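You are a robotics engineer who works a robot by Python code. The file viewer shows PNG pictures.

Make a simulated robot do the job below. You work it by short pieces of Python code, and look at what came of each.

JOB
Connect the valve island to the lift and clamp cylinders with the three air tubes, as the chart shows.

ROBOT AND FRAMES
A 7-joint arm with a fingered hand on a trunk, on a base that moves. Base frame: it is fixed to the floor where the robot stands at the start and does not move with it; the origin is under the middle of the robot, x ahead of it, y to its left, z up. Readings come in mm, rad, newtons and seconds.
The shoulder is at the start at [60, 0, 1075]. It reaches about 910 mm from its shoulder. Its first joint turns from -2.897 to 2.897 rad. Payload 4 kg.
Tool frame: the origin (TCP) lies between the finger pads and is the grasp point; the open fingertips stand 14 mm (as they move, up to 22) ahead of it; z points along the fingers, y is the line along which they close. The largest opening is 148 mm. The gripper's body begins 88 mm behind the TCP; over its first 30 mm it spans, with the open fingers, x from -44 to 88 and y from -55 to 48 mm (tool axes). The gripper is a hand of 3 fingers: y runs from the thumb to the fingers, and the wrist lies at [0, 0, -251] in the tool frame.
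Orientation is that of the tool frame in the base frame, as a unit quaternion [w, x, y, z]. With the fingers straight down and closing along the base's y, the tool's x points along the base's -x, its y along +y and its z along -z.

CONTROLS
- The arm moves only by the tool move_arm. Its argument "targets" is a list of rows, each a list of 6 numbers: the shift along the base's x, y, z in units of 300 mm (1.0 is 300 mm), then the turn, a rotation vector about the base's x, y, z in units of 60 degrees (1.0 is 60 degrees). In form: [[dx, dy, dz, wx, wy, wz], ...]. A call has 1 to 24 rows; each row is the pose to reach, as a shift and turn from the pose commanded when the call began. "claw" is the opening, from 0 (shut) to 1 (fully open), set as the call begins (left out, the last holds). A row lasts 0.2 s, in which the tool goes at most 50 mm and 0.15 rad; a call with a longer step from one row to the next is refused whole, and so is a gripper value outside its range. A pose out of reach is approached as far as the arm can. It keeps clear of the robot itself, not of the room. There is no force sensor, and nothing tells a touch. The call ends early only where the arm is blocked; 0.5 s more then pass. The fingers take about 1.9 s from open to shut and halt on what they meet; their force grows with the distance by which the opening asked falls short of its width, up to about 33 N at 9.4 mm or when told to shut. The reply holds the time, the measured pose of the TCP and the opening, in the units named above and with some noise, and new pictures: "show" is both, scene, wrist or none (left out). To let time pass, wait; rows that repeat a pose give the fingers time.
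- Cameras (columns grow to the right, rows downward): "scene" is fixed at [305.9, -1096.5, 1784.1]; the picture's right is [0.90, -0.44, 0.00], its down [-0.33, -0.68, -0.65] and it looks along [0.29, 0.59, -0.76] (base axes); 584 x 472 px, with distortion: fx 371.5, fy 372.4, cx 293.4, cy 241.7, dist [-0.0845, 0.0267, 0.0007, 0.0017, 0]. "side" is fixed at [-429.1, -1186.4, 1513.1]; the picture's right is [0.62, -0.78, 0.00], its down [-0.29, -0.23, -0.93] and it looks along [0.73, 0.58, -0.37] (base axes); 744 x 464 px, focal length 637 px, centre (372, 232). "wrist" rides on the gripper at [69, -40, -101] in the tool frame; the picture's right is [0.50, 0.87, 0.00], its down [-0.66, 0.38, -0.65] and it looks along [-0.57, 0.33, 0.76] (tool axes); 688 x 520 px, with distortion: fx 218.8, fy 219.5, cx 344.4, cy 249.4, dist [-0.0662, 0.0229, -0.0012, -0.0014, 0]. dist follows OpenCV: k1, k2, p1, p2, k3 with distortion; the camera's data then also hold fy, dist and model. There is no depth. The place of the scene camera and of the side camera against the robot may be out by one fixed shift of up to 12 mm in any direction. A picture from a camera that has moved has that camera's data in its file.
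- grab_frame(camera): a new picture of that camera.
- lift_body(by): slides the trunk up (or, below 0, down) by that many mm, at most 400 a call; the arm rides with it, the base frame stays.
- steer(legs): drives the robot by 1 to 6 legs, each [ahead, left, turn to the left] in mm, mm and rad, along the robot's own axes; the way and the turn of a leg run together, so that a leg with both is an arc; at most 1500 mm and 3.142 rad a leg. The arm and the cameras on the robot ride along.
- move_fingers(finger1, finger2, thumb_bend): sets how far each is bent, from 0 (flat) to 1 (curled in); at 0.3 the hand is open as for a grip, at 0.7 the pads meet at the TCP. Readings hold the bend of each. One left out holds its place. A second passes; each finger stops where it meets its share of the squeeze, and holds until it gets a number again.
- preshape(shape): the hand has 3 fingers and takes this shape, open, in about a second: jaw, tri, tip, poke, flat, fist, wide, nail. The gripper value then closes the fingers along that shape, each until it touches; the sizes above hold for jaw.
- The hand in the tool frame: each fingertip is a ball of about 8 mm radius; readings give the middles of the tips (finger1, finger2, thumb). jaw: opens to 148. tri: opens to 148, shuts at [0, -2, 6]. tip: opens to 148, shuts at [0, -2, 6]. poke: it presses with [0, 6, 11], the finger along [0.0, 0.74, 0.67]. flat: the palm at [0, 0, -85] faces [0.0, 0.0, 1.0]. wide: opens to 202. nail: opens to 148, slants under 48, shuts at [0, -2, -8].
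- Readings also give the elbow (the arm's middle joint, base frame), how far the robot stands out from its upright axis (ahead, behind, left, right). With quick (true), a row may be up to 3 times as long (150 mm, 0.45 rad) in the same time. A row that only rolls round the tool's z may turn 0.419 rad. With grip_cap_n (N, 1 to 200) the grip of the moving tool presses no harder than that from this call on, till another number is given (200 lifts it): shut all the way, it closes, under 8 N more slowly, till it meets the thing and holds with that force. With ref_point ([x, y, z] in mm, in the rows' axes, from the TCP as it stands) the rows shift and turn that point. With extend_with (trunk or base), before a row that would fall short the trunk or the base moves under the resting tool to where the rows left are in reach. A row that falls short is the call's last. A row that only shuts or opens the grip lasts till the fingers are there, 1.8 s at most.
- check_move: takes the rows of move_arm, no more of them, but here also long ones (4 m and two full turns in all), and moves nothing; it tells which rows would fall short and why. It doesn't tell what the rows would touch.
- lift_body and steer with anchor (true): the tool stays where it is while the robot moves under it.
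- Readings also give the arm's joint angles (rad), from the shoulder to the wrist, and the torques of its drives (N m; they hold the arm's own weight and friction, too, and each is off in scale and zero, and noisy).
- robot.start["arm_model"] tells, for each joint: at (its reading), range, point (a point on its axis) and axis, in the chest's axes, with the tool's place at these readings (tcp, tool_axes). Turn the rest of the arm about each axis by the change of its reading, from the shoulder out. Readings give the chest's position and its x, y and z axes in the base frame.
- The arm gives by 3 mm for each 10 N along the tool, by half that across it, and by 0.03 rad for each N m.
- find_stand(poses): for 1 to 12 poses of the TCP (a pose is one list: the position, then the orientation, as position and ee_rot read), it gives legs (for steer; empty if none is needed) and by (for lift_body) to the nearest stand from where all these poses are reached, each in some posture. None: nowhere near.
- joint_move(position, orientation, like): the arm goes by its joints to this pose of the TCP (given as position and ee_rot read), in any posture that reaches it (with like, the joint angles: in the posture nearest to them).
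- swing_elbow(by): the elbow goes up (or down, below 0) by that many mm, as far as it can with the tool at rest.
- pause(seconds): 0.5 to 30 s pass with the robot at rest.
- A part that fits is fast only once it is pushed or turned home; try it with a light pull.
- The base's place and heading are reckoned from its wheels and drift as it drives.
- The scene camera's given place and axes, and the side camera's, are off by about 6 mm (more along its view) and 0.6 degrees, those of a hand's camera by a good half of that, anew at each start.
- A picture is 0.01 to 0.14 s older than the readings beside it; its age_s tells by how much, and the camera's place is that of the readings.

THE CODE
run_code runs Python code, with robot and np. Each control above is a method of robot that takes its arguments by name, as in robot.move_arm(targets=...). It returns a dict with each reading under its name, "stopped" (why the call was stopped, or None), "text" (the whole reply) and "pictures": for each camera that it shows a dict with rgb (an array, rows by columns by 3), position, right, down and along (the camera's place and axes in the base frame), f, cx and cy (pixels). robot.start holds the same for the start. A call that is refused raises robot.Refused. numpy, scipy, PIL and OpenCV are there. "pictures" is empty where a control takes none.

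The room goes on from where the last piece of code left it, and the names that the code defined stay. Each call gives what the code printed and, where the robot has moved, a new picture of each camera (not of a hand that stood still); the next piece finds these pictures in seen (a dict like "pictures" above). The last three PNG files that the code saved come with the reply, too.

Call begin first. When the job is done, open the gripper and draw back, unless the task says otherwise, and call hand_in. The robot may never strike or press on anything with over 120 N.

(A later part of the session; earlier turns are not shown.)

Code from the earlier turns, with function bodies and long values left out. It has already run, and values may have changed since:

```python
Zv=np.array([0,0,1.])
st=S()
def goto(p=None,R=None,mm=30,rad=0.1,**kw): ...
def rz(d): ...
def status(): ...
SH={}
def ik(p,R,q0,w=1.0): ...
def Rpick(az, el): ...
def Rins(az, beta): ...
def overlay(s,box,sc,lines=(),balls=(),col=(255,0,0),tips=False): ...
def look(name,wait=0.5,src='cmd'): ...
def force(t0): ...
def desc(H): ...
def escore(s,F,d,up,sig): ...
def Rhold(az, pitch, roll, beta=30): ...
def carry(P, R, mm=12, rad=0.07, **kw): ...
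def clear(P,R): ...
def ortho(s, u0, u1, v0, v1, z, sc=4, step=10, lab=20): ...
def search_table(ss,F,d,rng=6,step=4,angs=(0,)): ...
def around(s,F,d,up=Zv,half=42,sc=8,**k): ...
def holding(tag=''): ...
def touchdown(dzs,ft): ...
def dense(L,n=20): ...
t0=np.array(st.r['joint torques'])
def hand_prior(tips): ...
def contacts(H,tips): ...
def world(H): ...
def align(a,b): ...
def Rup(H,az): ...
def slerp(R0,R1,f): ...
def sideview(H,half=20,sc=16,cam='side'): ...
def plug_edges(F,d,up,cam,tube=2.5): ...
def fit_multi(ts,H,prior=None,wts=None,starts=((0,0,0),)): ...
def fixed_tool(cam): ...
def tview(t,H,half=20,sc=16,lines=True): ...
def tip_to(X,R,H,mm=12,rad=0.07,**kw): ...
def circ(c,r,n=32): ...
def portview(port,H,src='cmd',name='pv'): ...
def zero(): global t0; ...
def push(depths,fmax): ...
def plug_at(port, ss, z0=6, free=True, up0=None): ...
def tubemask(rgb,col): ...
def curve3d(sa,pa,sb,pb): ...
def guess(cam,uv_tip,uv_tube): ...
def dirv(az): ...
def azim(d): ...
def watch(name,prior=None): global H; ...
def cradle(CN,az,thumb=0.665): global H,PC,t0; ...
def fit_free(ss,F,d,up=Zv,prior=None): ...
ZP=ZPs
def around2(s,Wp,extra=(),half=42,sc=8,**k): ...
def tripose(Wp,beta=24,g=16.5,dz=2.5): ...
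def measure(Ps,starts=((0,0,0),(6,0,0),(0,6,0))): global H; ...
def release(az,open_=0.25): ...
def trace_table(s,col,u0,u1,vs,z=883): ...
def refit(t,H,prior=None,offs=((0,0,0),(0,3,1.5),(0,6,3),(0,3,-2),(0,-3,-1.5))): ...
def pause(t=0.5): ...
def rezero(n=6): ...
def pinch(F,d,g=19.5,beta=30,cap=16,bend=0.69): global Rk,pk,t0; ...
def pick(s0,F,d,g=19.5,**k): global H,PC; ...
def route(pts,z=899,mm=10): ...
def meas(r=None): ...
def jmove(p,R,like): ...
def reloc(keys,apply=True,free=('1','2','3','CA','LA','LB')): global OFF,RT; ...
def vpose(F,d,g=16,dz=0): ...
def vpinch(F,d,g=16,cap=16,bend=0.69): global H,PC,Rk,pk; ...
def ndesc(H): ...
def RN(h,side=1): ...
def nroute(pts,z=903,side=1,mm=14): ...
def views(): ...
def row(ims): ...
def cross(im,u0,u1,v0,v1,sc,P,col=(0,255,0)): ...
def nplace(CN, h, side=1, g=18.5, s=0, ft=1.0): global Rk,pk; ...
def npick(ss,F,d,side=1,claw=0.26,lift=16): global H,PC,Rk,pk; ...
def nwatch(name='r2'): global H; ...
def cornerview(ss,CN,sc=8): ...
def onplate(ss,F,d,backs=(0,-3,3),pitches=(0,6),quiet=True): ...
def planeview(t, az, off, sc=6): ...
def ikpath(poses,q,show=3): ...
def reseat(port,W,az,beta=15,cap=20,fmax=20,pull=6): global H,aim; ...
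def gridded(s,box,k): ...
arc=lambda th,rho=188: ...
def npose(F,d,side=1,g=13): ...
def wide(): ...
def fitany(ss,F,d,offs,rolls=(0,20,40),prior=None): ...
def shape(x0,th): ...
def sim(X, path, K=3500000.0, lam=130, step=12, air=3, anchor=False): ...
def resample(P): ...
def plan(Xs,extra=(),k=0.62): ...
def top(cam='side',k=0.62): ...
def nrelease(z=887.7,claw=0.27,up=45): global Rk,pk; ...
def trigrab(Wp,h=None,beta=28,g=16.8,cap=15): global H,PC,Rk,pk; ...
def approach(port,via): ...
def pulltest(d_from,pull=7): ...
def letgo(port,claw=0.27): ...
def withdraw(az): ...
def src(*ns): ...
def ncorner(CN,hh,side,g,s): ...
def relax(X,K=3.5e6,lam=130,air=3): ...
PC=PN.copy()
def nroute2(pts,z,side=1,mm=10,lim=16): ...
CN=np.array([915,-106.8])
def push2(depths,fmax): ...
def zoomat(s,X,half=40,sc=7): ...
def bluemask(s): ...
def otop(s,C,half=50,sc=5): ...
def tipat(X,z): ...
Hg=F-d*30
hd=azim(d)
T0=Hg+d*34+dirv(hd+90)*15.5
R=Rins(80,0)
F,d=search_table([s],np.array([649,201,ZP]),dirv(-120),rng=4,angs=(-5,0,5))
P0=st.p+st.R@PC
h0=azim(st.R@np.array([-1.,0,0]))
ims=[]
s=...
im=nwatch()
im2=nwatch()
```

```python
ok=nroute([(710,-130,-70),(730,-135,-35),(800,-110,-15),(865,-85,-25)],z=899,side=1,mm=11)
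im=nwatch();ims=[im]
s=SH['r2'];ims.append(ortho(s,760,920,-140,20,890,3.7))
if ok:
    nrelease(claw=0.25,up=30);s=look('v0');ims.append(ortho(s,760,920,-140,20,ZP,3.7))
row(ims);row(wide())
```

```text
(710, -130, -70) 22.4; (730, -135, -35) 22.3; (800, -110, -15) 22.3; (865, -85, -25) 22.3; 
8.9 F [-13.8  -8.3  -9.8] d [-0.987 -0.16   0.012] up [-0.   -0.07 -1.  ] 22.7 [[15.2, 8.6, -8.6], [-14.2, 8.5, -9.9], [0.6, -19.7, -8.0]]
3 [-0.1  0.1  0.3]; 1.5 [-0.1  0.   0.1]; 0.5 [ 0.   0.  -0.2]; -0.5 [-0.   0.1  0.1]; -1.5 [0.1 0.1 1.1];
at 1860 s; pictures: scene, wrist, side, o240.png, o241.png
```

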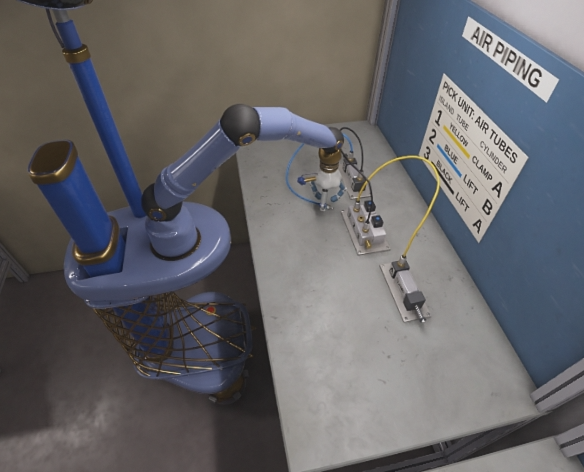

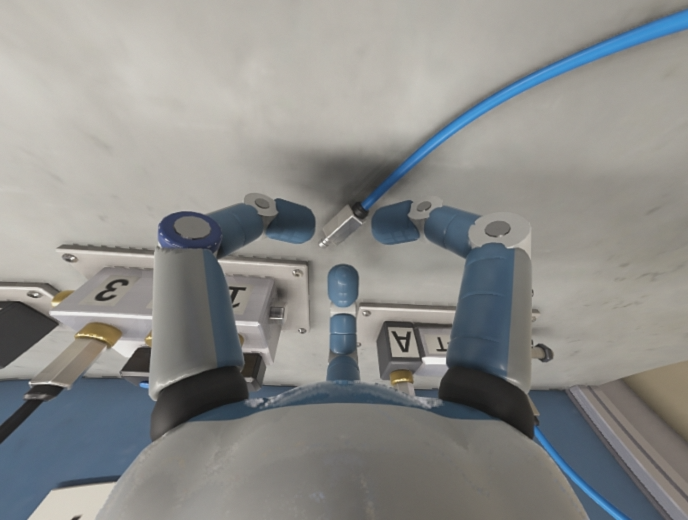

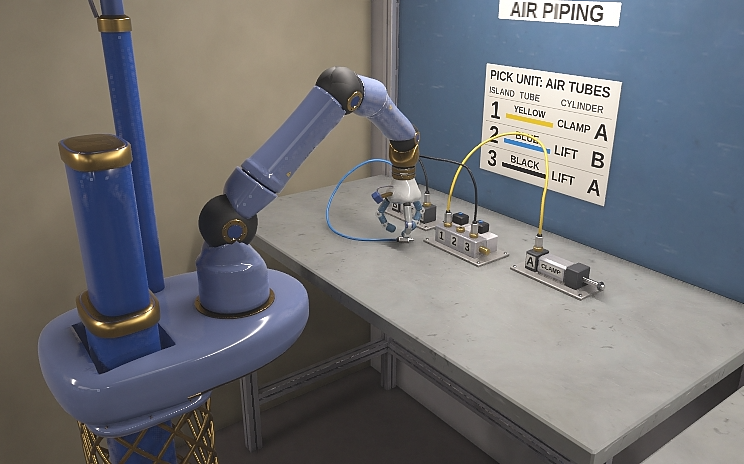

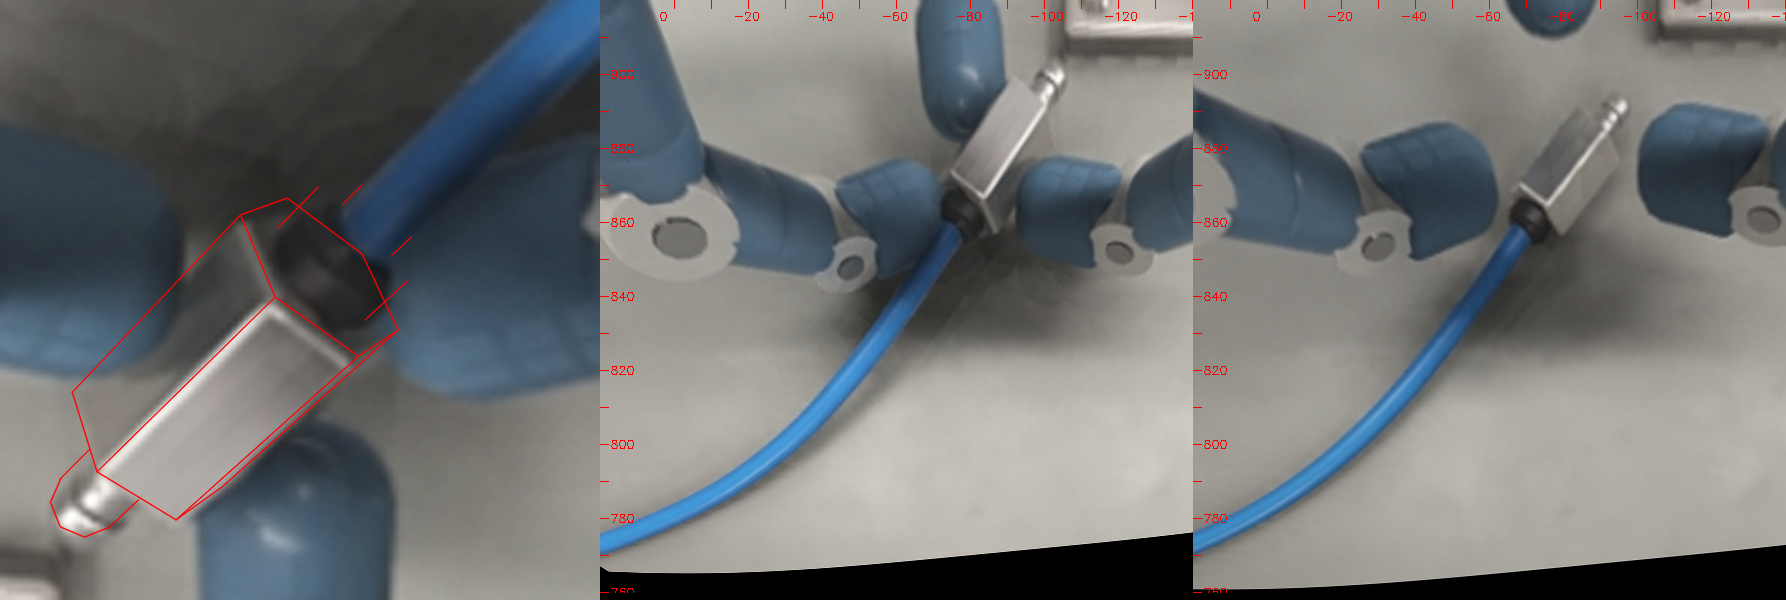

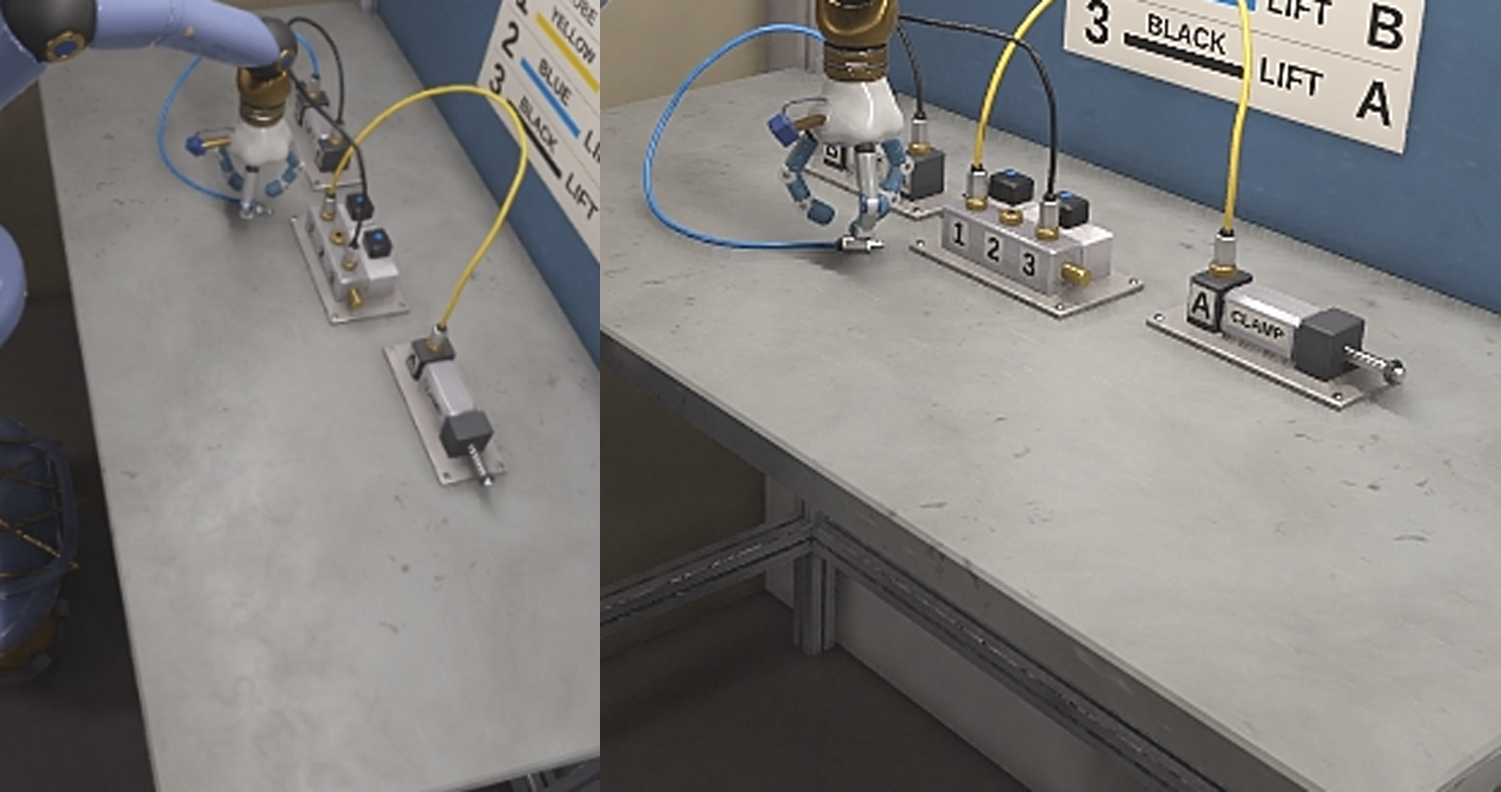

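```python
F,d=search_table([s],np.array([881,-85,ZP]),dirv(-35),rng=4,angs=(-5,0,5))
ims=npick([s],F,d,1,claw=0.25,lift=18);row(ims)
```

```text
score 8.9 [882.5 -87.4 887.7] az -35.8
score 7.9 [882.8 -87.5 887.7] az -36.1
1 [ 0.1 -0.  -0.1]; 0 [ 0.  0. -0.]; -0.5 [-0.  -0.1  0.3]; -1 [ 0.  -0.1 -0.1]; -1.5 [-0.1 -0.1  0.7]; -2 [-0.1 -0.1  0.2]; -2.5 [ 1.5 -0.3  2.9]; 
[-0.4 -0.4  2.2] [[14.8, 8.8, -8.8], [-15.5, 8.9, -9.6], [-0.5, -19.7, -10.1]] 23.0
9.0 F [-14.1  -7.3  -9.7] d [-0.986 -0.165  0.014] up [-0.   -0.08 -1.  ] 22.3 [[14.7, 10.1, -8.9], [-14.2, 9.0, -9.2], [0.5, -20.4, -8.9]]
at 1876 s; pictures: scene, wrist, side, o242.png
```

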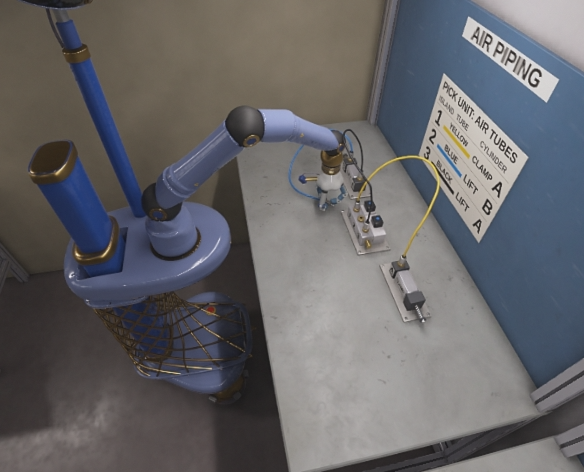

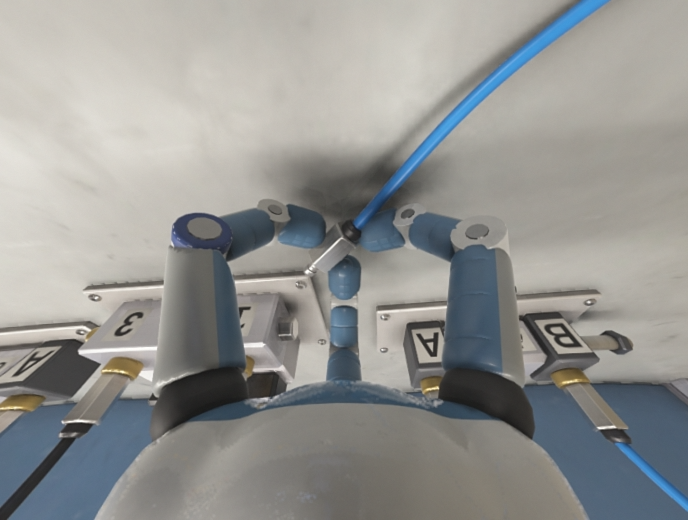

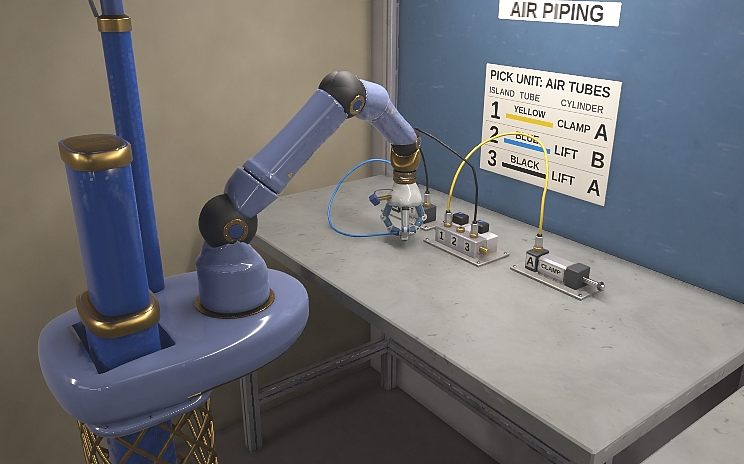

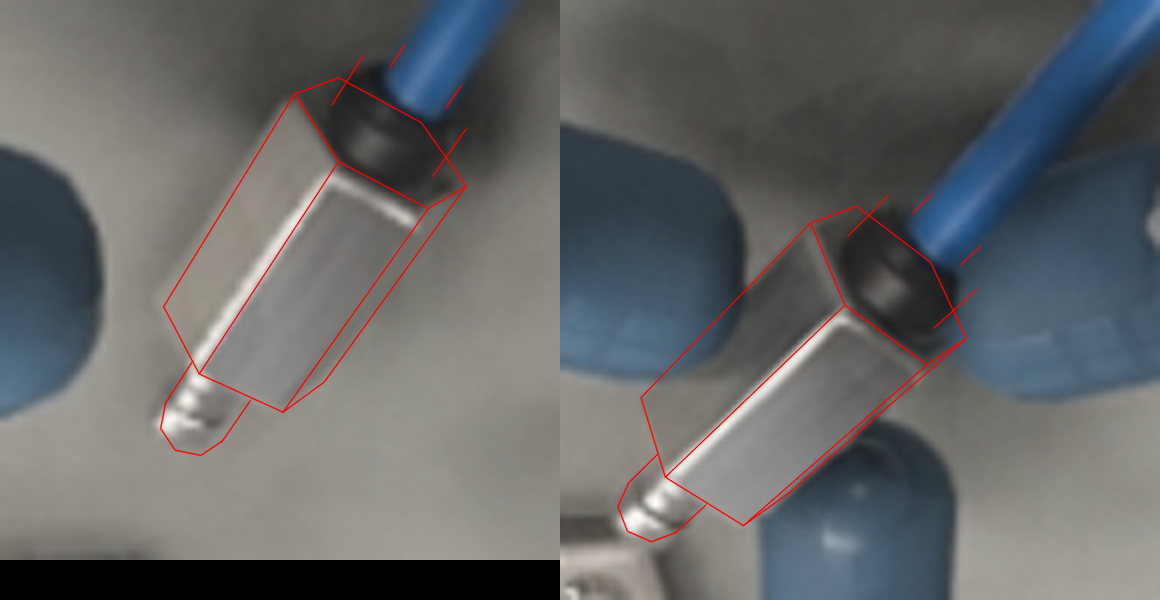

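```python
H=(np.array([-13.8,-7.6,-9.]),np.array([-0.986,-0.165,0.0]),np.array([0,0,-1.]))
pk,Rk,Fw,d=ncorner(CN,-24,1,18,-1.5);print(pk,Fw,azim(d))
goto(pk-d*20+[0,0,9],Rk,mm=7);goto(pk+[0,0,8],Rk,mm=6);goto(pk+[0,0,3.5],Rk,mm=3);zero()
dz=touchdown([2.5,1.5,.5,0,-.5,-1,-1.5,-2,-2.5,-3,-3.5],1.5)
goto(st.p+[0,0,0.6]);ims=[]
for c in (0.185,0.22):
    goto(claw=c);pause(1.0);s=look('r2');print(force(t0).round(1),st.r['opening'],st.r['fingertips']);ims.append(overlay(s,(270,170,420,330),4))
p0=st.p.copy()
goto(p0+[0,0,4],mm=2);goto(p0+[0,0,12],mm=2);goto(p0+[-2,1,22],mm=3);s1=look('v1');ims.append(overlay(s1,(270,130,420,290),4));row(ims)
goto(p0+[-14,-2,38],mm=8);s2=look('v2')
Wp=onplate([s1,s2],np.r_[CN+dirv(-36)[:2]*18,895.8],dirv(-36),backs=(0,-2,2))
row([around(s1,*Wp),around(s2,*Wp)])
```

```text
[ 919.66630842 -105.42978594  886.8       ] [ 929.18203725 -117.98569709  895.8       ] -33.50001059562598
2.5 [ 0.  -0.1  0.1]; 1.5 [-0.   0.1 -0.1]; 0.5 [-0.   0.1 -0.1]; 0 [-0.1  0.1  0.2]; -0.5 [0.1 0.1 0.2]; -1 [-0.1  0.   0.5]; -1.5 [-0.2  0.   0.5]; -2 [-0.1 -0.3  2.8]; 
[1.1 0.2 3.3] 27.6 [[18.2, 11.2, -7.7], [-19.4, 11.2, -8.0], [-0.2, -22.2, -7.9]]
[0.4 0.4 3.7] 32.9 [[20.9, 11.3, -8.2], [-21.2, 11.8, -7.9], [0.2, -25.0, -7.0]]
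9.69 [ 929.6 -118.   896.7] [ 0.828 -0.557  0.058] [-0.    0.1   0.99] az -33.9
9.69 [ 929.4 -117.9  896.7] [ 0.829 -0.556  0.052] [0.  0.1 1. ] az -33.9
9.69 [ 929.4 -118.   896.9] [ 0.829 -0.557  0.054] [0.  0.1 1. ] az -33.9
apex behind face 18.4 left of axis 1.1
at 1899 s; pictures: scene, wrist, side, o243.png, o244.png
```

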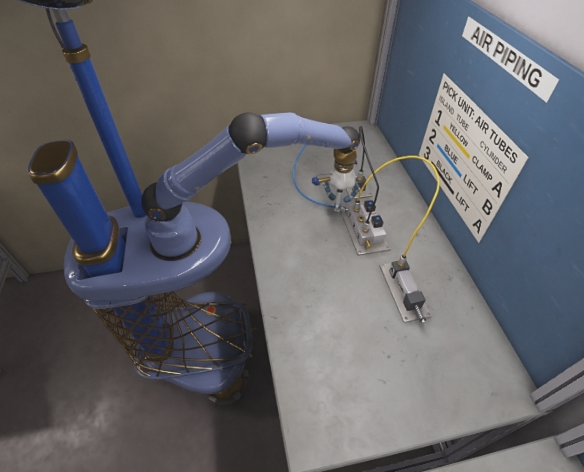

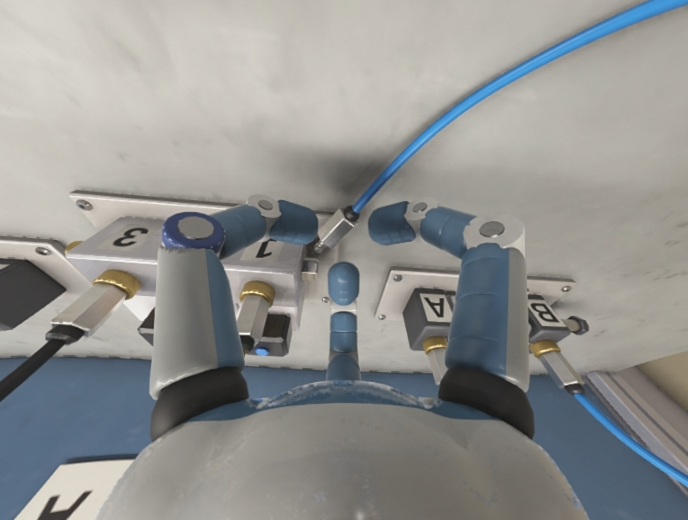

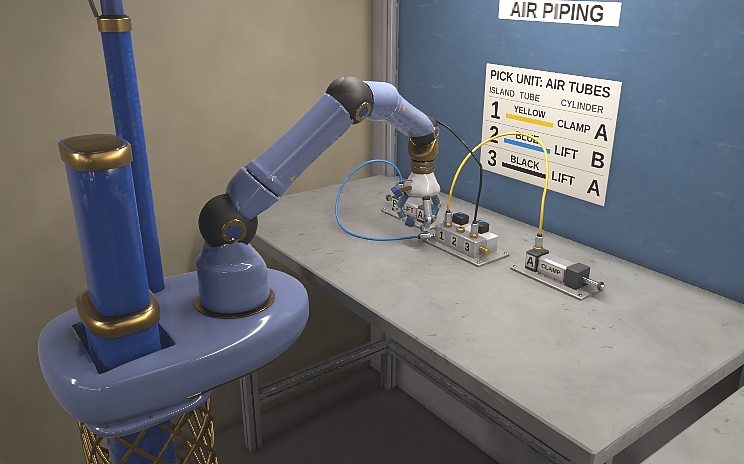

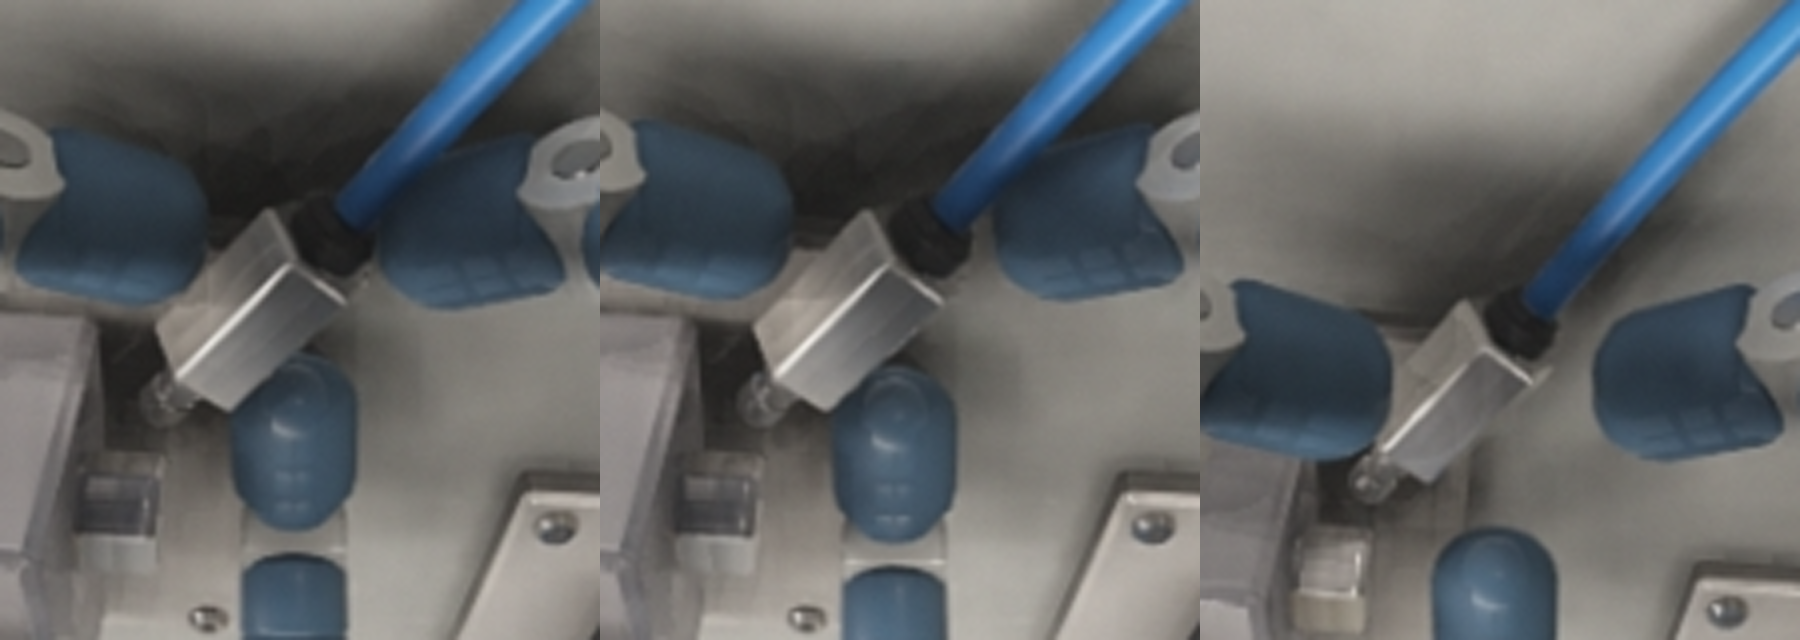

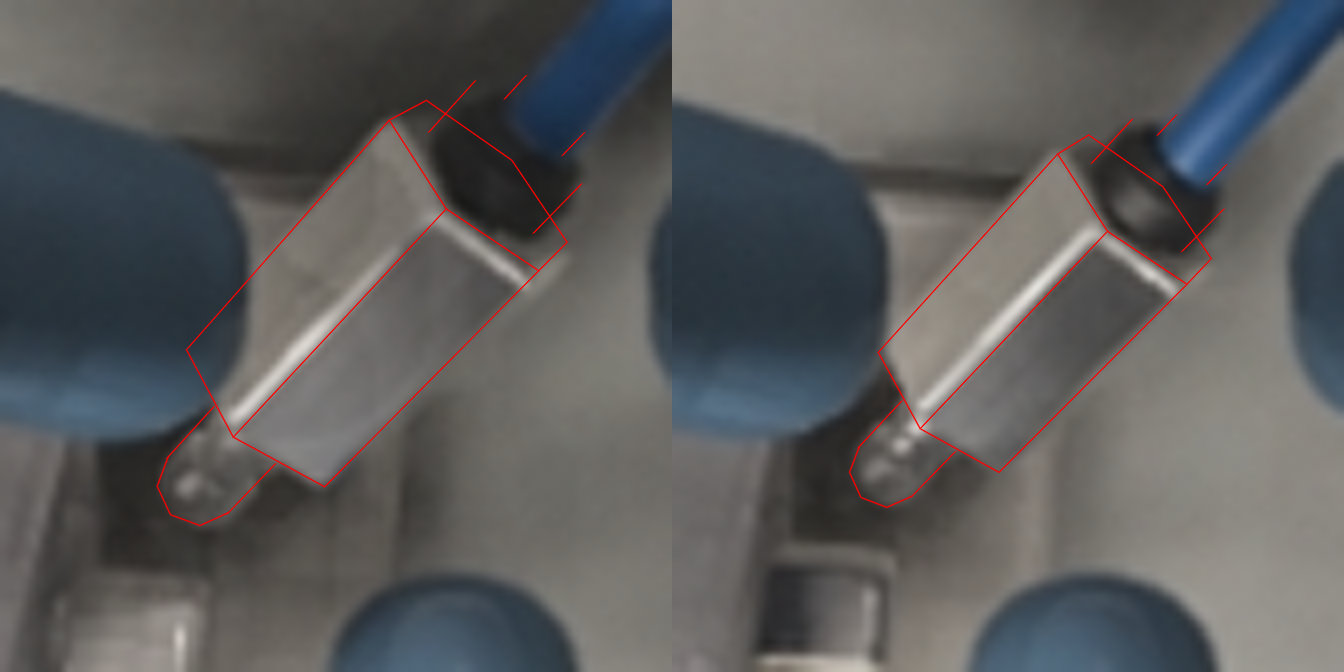

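```python
goto(np.array([850,-110,935.]),mm=12);goto(np.array([730,-115,960.]),mm=16)
st.r=robot.preshape(shape='tri');goto(claw=0.21,grip_cap_n=15);ims=views()
h=-33;Wh=(np.r_[Wp[0][:2],895.8],dirv(h),Zv);pk,Rk=tripose(Wh,beta=28,g=17.3)
P=[(np.array([735,-110,960.]),Rins(h-25,0)),(np.array([775,-100,950.]),Rpick(h-8,62)),(np.array([835,-78,938.]),Rpick(h,34)),(pk-dirv(h)*50+[0,0,24],Rk)]
for p,R in P: goto(p,R,mm=20,rad=0.11)
s1=look('v1');goto(pk-dirv(h)*20+[0,0,12],Rk,mm=8);s2=look('v2');status()
Wp=onplate([s1,s2],Wp[0],Wp[1],backs=(0,-2,2));row(ims)
row([around(s1,*Wp),around(s2,*Wp),views()[1]])
```

```text
t 1915.1 p [892.  -94.4 915.1] err [-1.9  0.4  2. ] rot err deg [ 0.01 -0.27  0.28] 
 q [-0.133, 0.73, 0.433, 2.079, -1.946, 1.171, -0.511] elbow [ 606. -114. 1308.] 
 open 30.3 [0.62, 0.62, 0.62] [[20.1, 12.3, 6.5], [-19.8, 12.0, 5.7], [-0.3, -22.6, 6.1]]
10.03 [ 928.1 -116.8  896.7] [ 0.844 -0.546  0.041] [-0.1  -0.08  0.99] az -32.9
10.03 [ 928.2 -116.8  896.7] [ 0.839 -0.543  0.042] [-0.1  -0.08  0.99] az -32.9
10.03 [ 928.2 -116.8  896.7] [ 0.844 -0.546  0.042] [-0.1  -0.08  0.99] az -32.9
apex behind face 16.5 left of axis 1.2
at 1915 s; pictures: scene, wrist, side, o245.png, o246.png
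```

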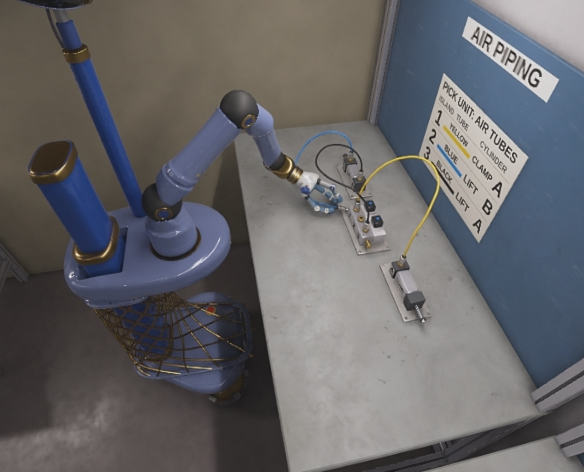

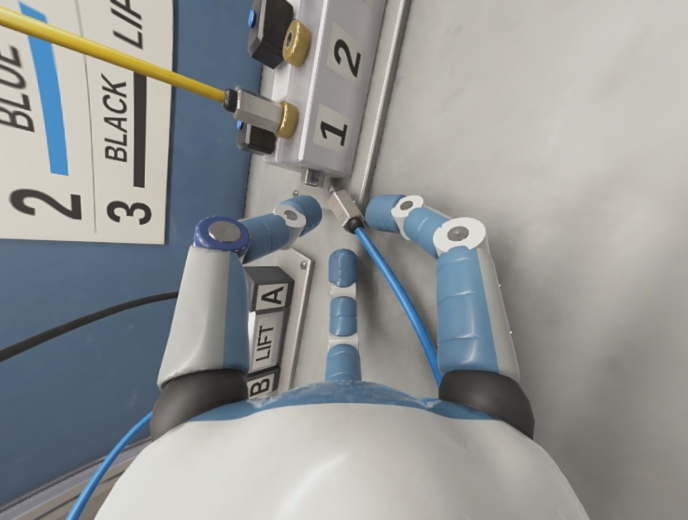

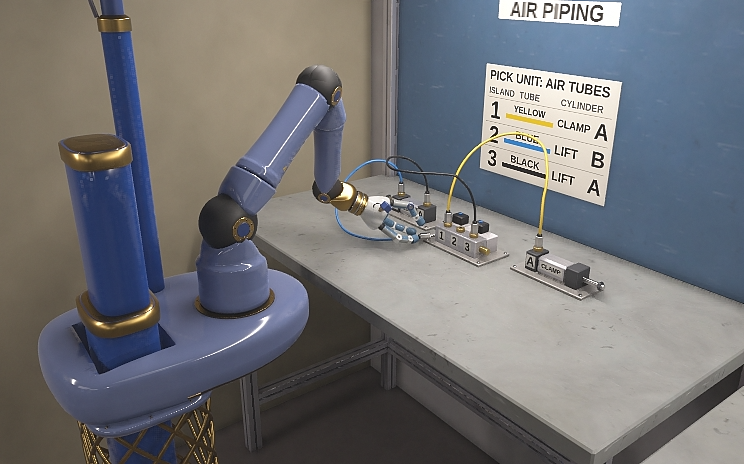

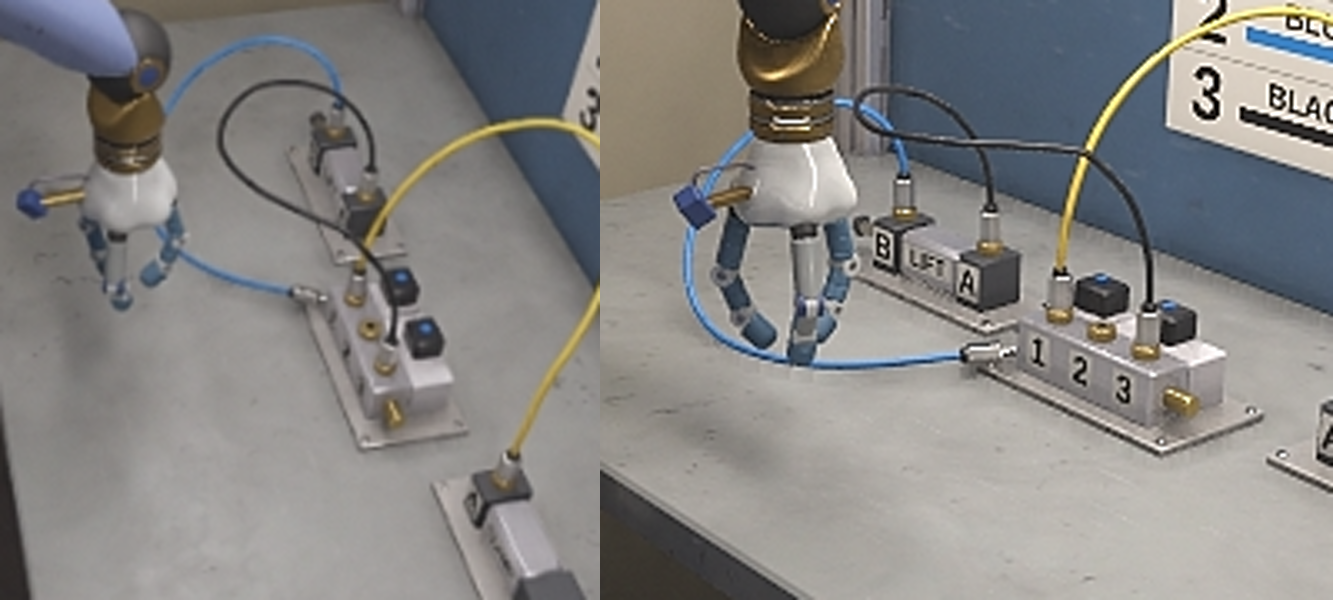

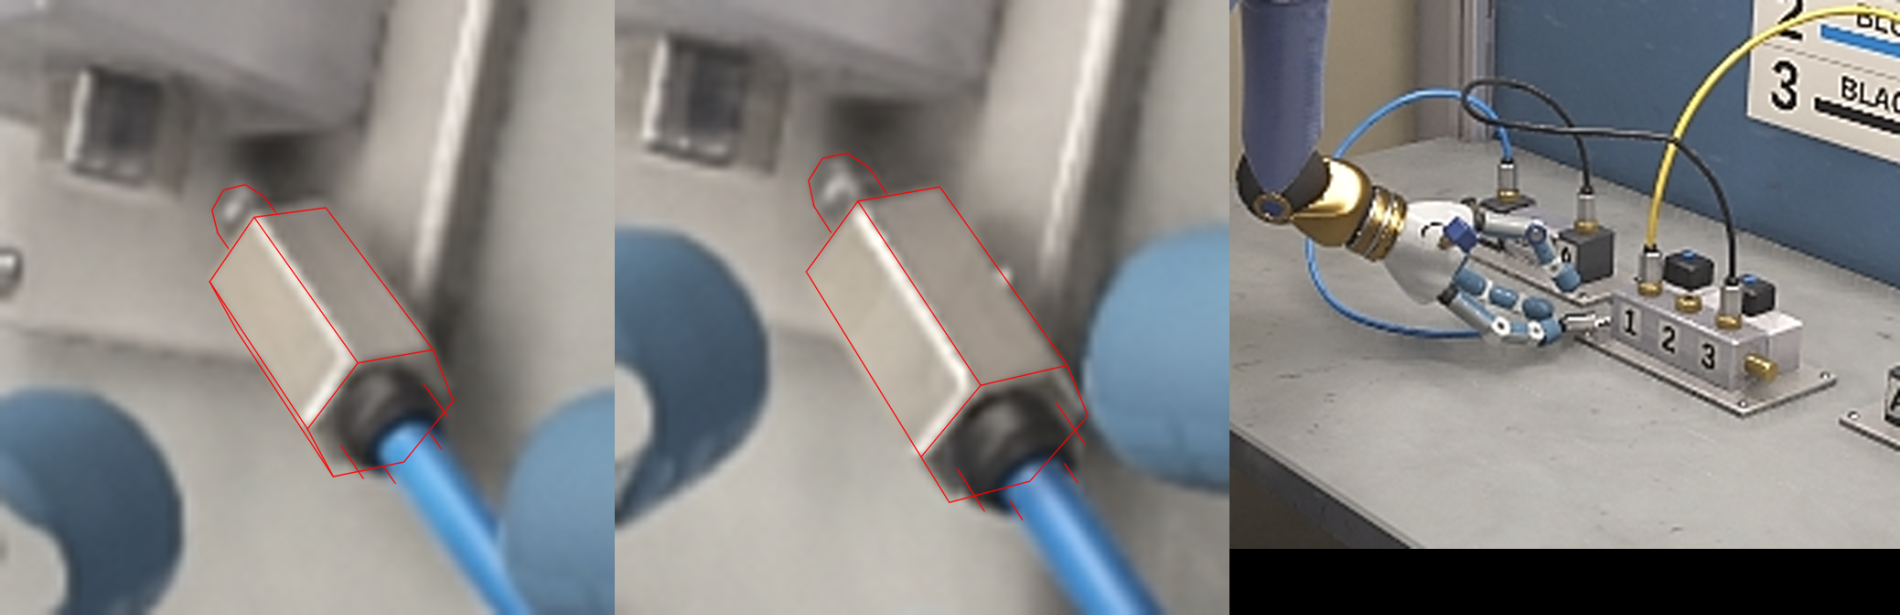

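```python
h=-32.9
ims=trigrab(Wp,h,g=16.5)
if ims: row(ims)
```

```text
7 [-0.1  0.  -0.1]; 5 [ 0.   0.  -0.2]; 4 [-0.1 -0.  -0.1]; 3 [ 0.  -0.  -0.2]; 2 [ 0.3 -0.2 -0.4]; 1 [ 0.1 -0.1 -0.2]; 0 [-0.1 -0.1 -0.2]; -1 [ 0.2 -0.1  1.5]; 
[ 0.5 -0.4  0.5] [[11.9, 5.8, 4.3], [-13.1, 6.6, 5.2], [-0.3, -13.5, 5.0]]
r4 score 7.2 F [ 2.5 -4.4 23.6] d [ 0.141 -0.349  0.926] beta 20.7 side 8.1 tip [ 4.6 -9.4 37. ] [(13.0, -19.7), (13.0, -23.1), (13.3, -14.6)] [[12.0, 6.7, 5.1], [-13.1, 6.6, 5.2], [-1.0, -11.7, 5.6]]
r5 score 6.9 F [ 2.5 -4.  23.7] d [ 0.142 -0.333  0.932] beta 19.6 side 8.1 tip [ 4.6 -8.8 37.2] [(12.9, -19.5), (13.1, -22.9), (13.4, -14.8)] [[12.0, 6.7, 5.1], [-13.1, 6.6, 5.2], [-1.0, -11.7, 5.6]]
at 1930 s; pictures: scene, wrist, side, o247.png
```

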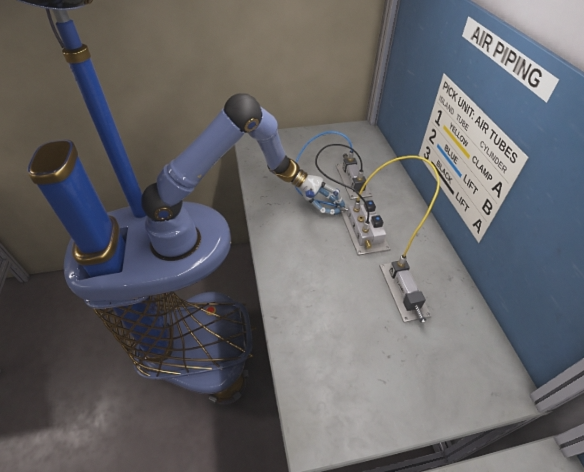

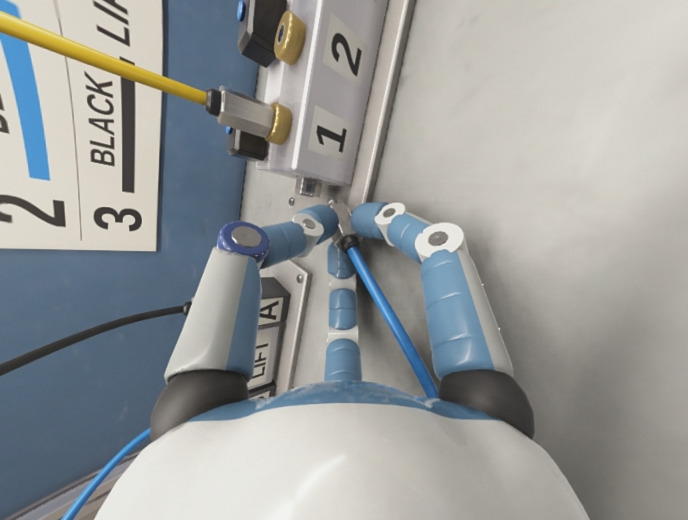

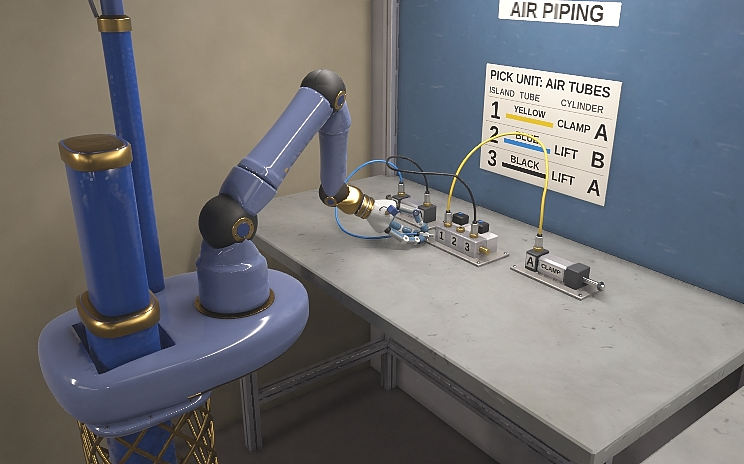

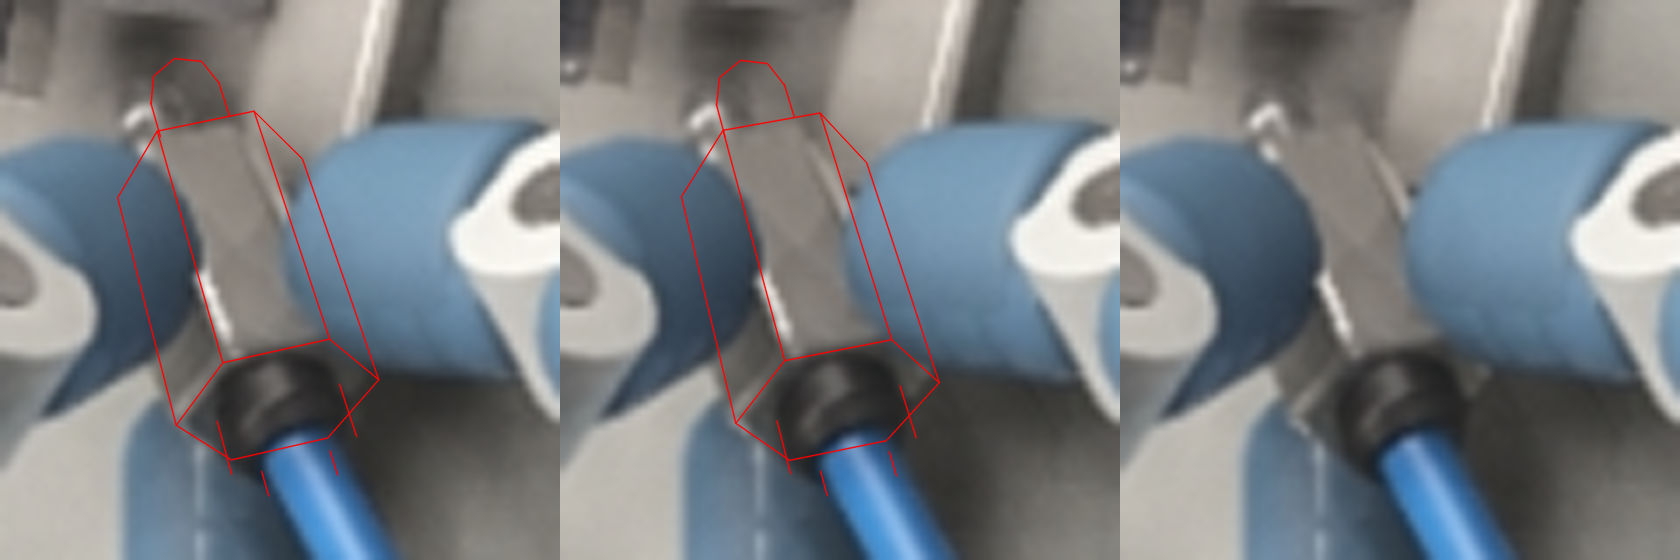

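```python
H=(np.array([0,-3.8,23.5]),np.array([0,-.38,.925]),np.array([0,-1.,0]))
P0=st.p+st.R@PC
PP=[(P0-dirv(h)*25+[0,0,8],st.R),((850,-125,925),Rpick(-36,30)),((800,-190,950),Rpick(-48,38)),((775,-205,990),Rpick(-60,65)),((770,-205,1020),Rins(-85,8))]
for P_,R_ in PP:
    carry(P_,R_,mm=11);print(st.r['fingertips'])
im=watch('r5','3');row([im]+wide())
```

```text
[[12.0, 6.7, 5.1], [-13.1, 6.6, 5.2], [-1.0, -11.7, 5.6]]
[[12.0, 6.7, 5.1], [-13.1, 6.6, 5.2], [-1.0, -11.7, 5.6]]
[[12.0, 6.7, 5.1], [-12.5, 6.9, 5.7], [-1.0, -11.7, 5.6]]
[[12.0, 6.7, 5.1], [-11.9, 7.5, 5.6], [-1.0, -11.7, 5.6]]
[[12.0, 6.7, 5.1], [-11.9, 7.5, 5.6], [-1.0, -11.7, 5.6]]
r5 score 8.7 F [ 1. -5. 23.] d [ 0.062 -0.373  0.926] beta 21.9 side 3.5 tip [  1.9 -10.4  36.4] [(13.0, -20.2), (12.7, -21.6), (12.8, -13.7)] [[12.0, 6.7, 5.1], [-11.9, 7.5, 5.6], [-1.0, -11.7, 5.6]]
at 1939 s; pictures: scene, wrist, side, o248.png
```

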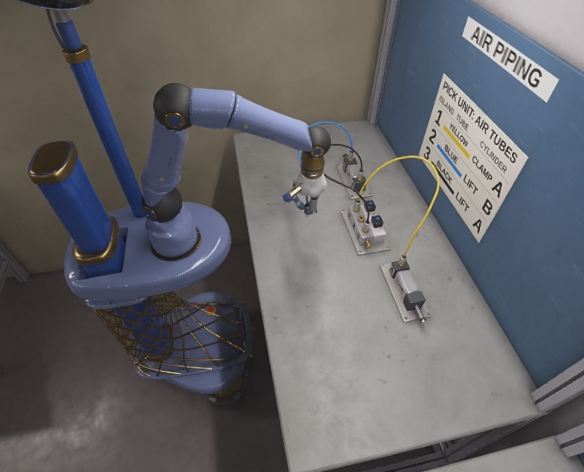

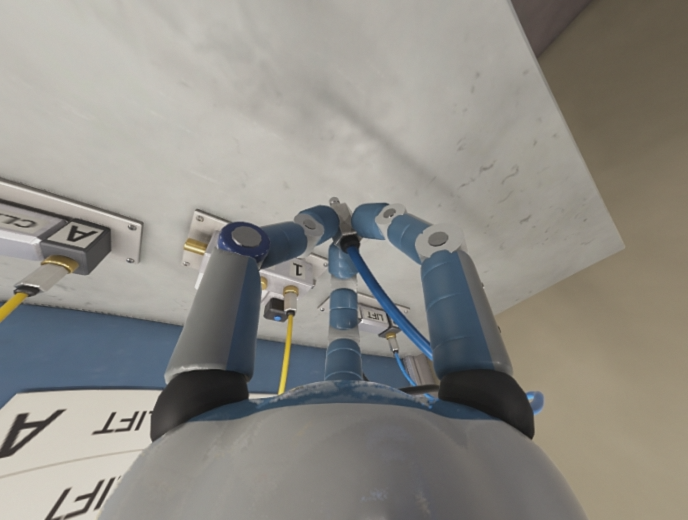

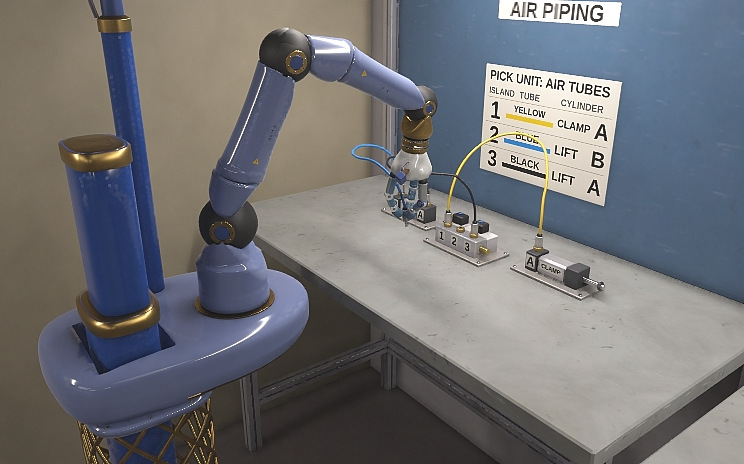

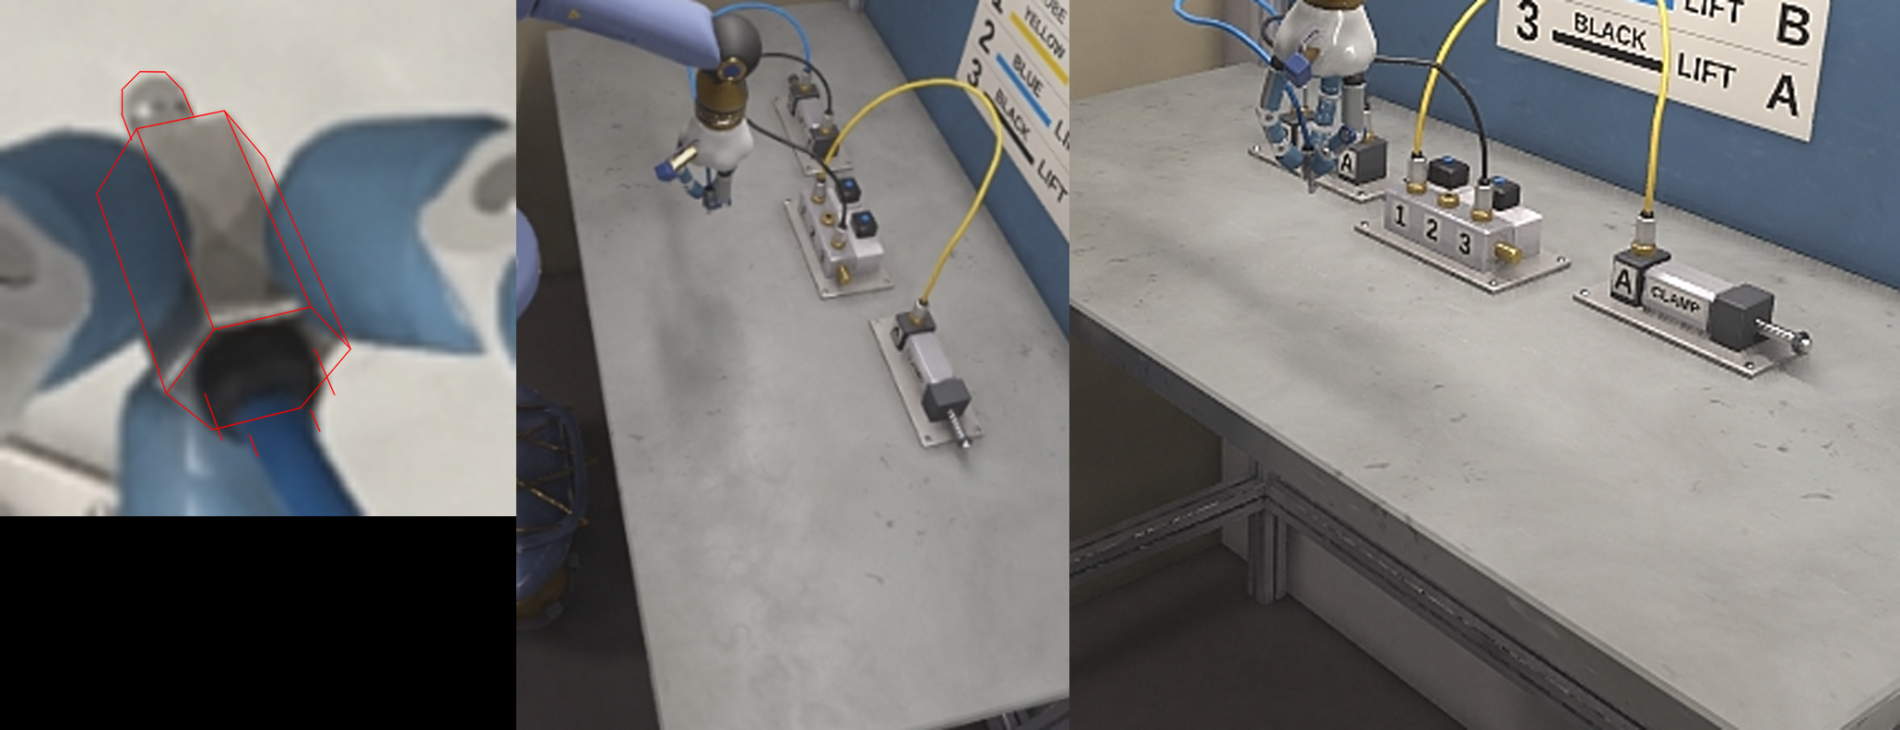

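```python
az=207
carry((775,-215,1010),Rup(H,240));print(st.r['fingertips']);carry((790,-215,1000),Rup(H,az))
ims=measure([None,(820,-210,995)],starts=((0,0,0),(-6,0,0),(6,0,0),(0,6,0),(0,-6,0)));print(desc(H));row(ims)
row(views())
```

```text
[[12.0, 6.7, 5.1], [-11.9, 7.5, 5.6], [-1.0, -11.7, 5.6]]
   8.21 F [ 0.5 -4.2 23.4] d [ 0.048 -0.308  0.95 ] beta 18.0 side 2.7 tip [ 1.2 -8.7 37.2]
   8.21 F [ 0.5 -4.2 23.4] d [ 0.048 -0.308  0.95 ] beta 18.0 side 2.7 tip [ 1.2 -8.7 37.2]
   8.21 F [ 0.5 -4.2 23.4] d [ 0.048 -0.309  0.95 ] beta 18.0 side 2.8 tip [ 1.2 -8.7 37.2]
   8.21 F [ 0.5 -4.2 23.5] d [ 0.05  -0.31   0.949] beta 18.1 side 2.8 tip [ 1.2 -8.7 37.3]
   8.21 F [ 0.5 -4.2 23.5] d [ 0.048 -0.309  0.95 ] beta 18.0 side 2.8 tip [ 1.2 -8.7 37.2]
[(13.4, -20.2), (12.7, -21.2), (12.6, -14.7)] [[12.0, 6.7, 5.1], [-11.9, 7.5, 5.6], [-1.0, -11.7, 5.6]]
F [ 0.5 -4.2 23.4] d [ 0.048 -0.309  0.95 ] beta 18.0 side 2.8 tip [ 1.2 -8.7 37.2]
at 1948 s; pictures: scene, wrist, side, o249.png, o250.png
```

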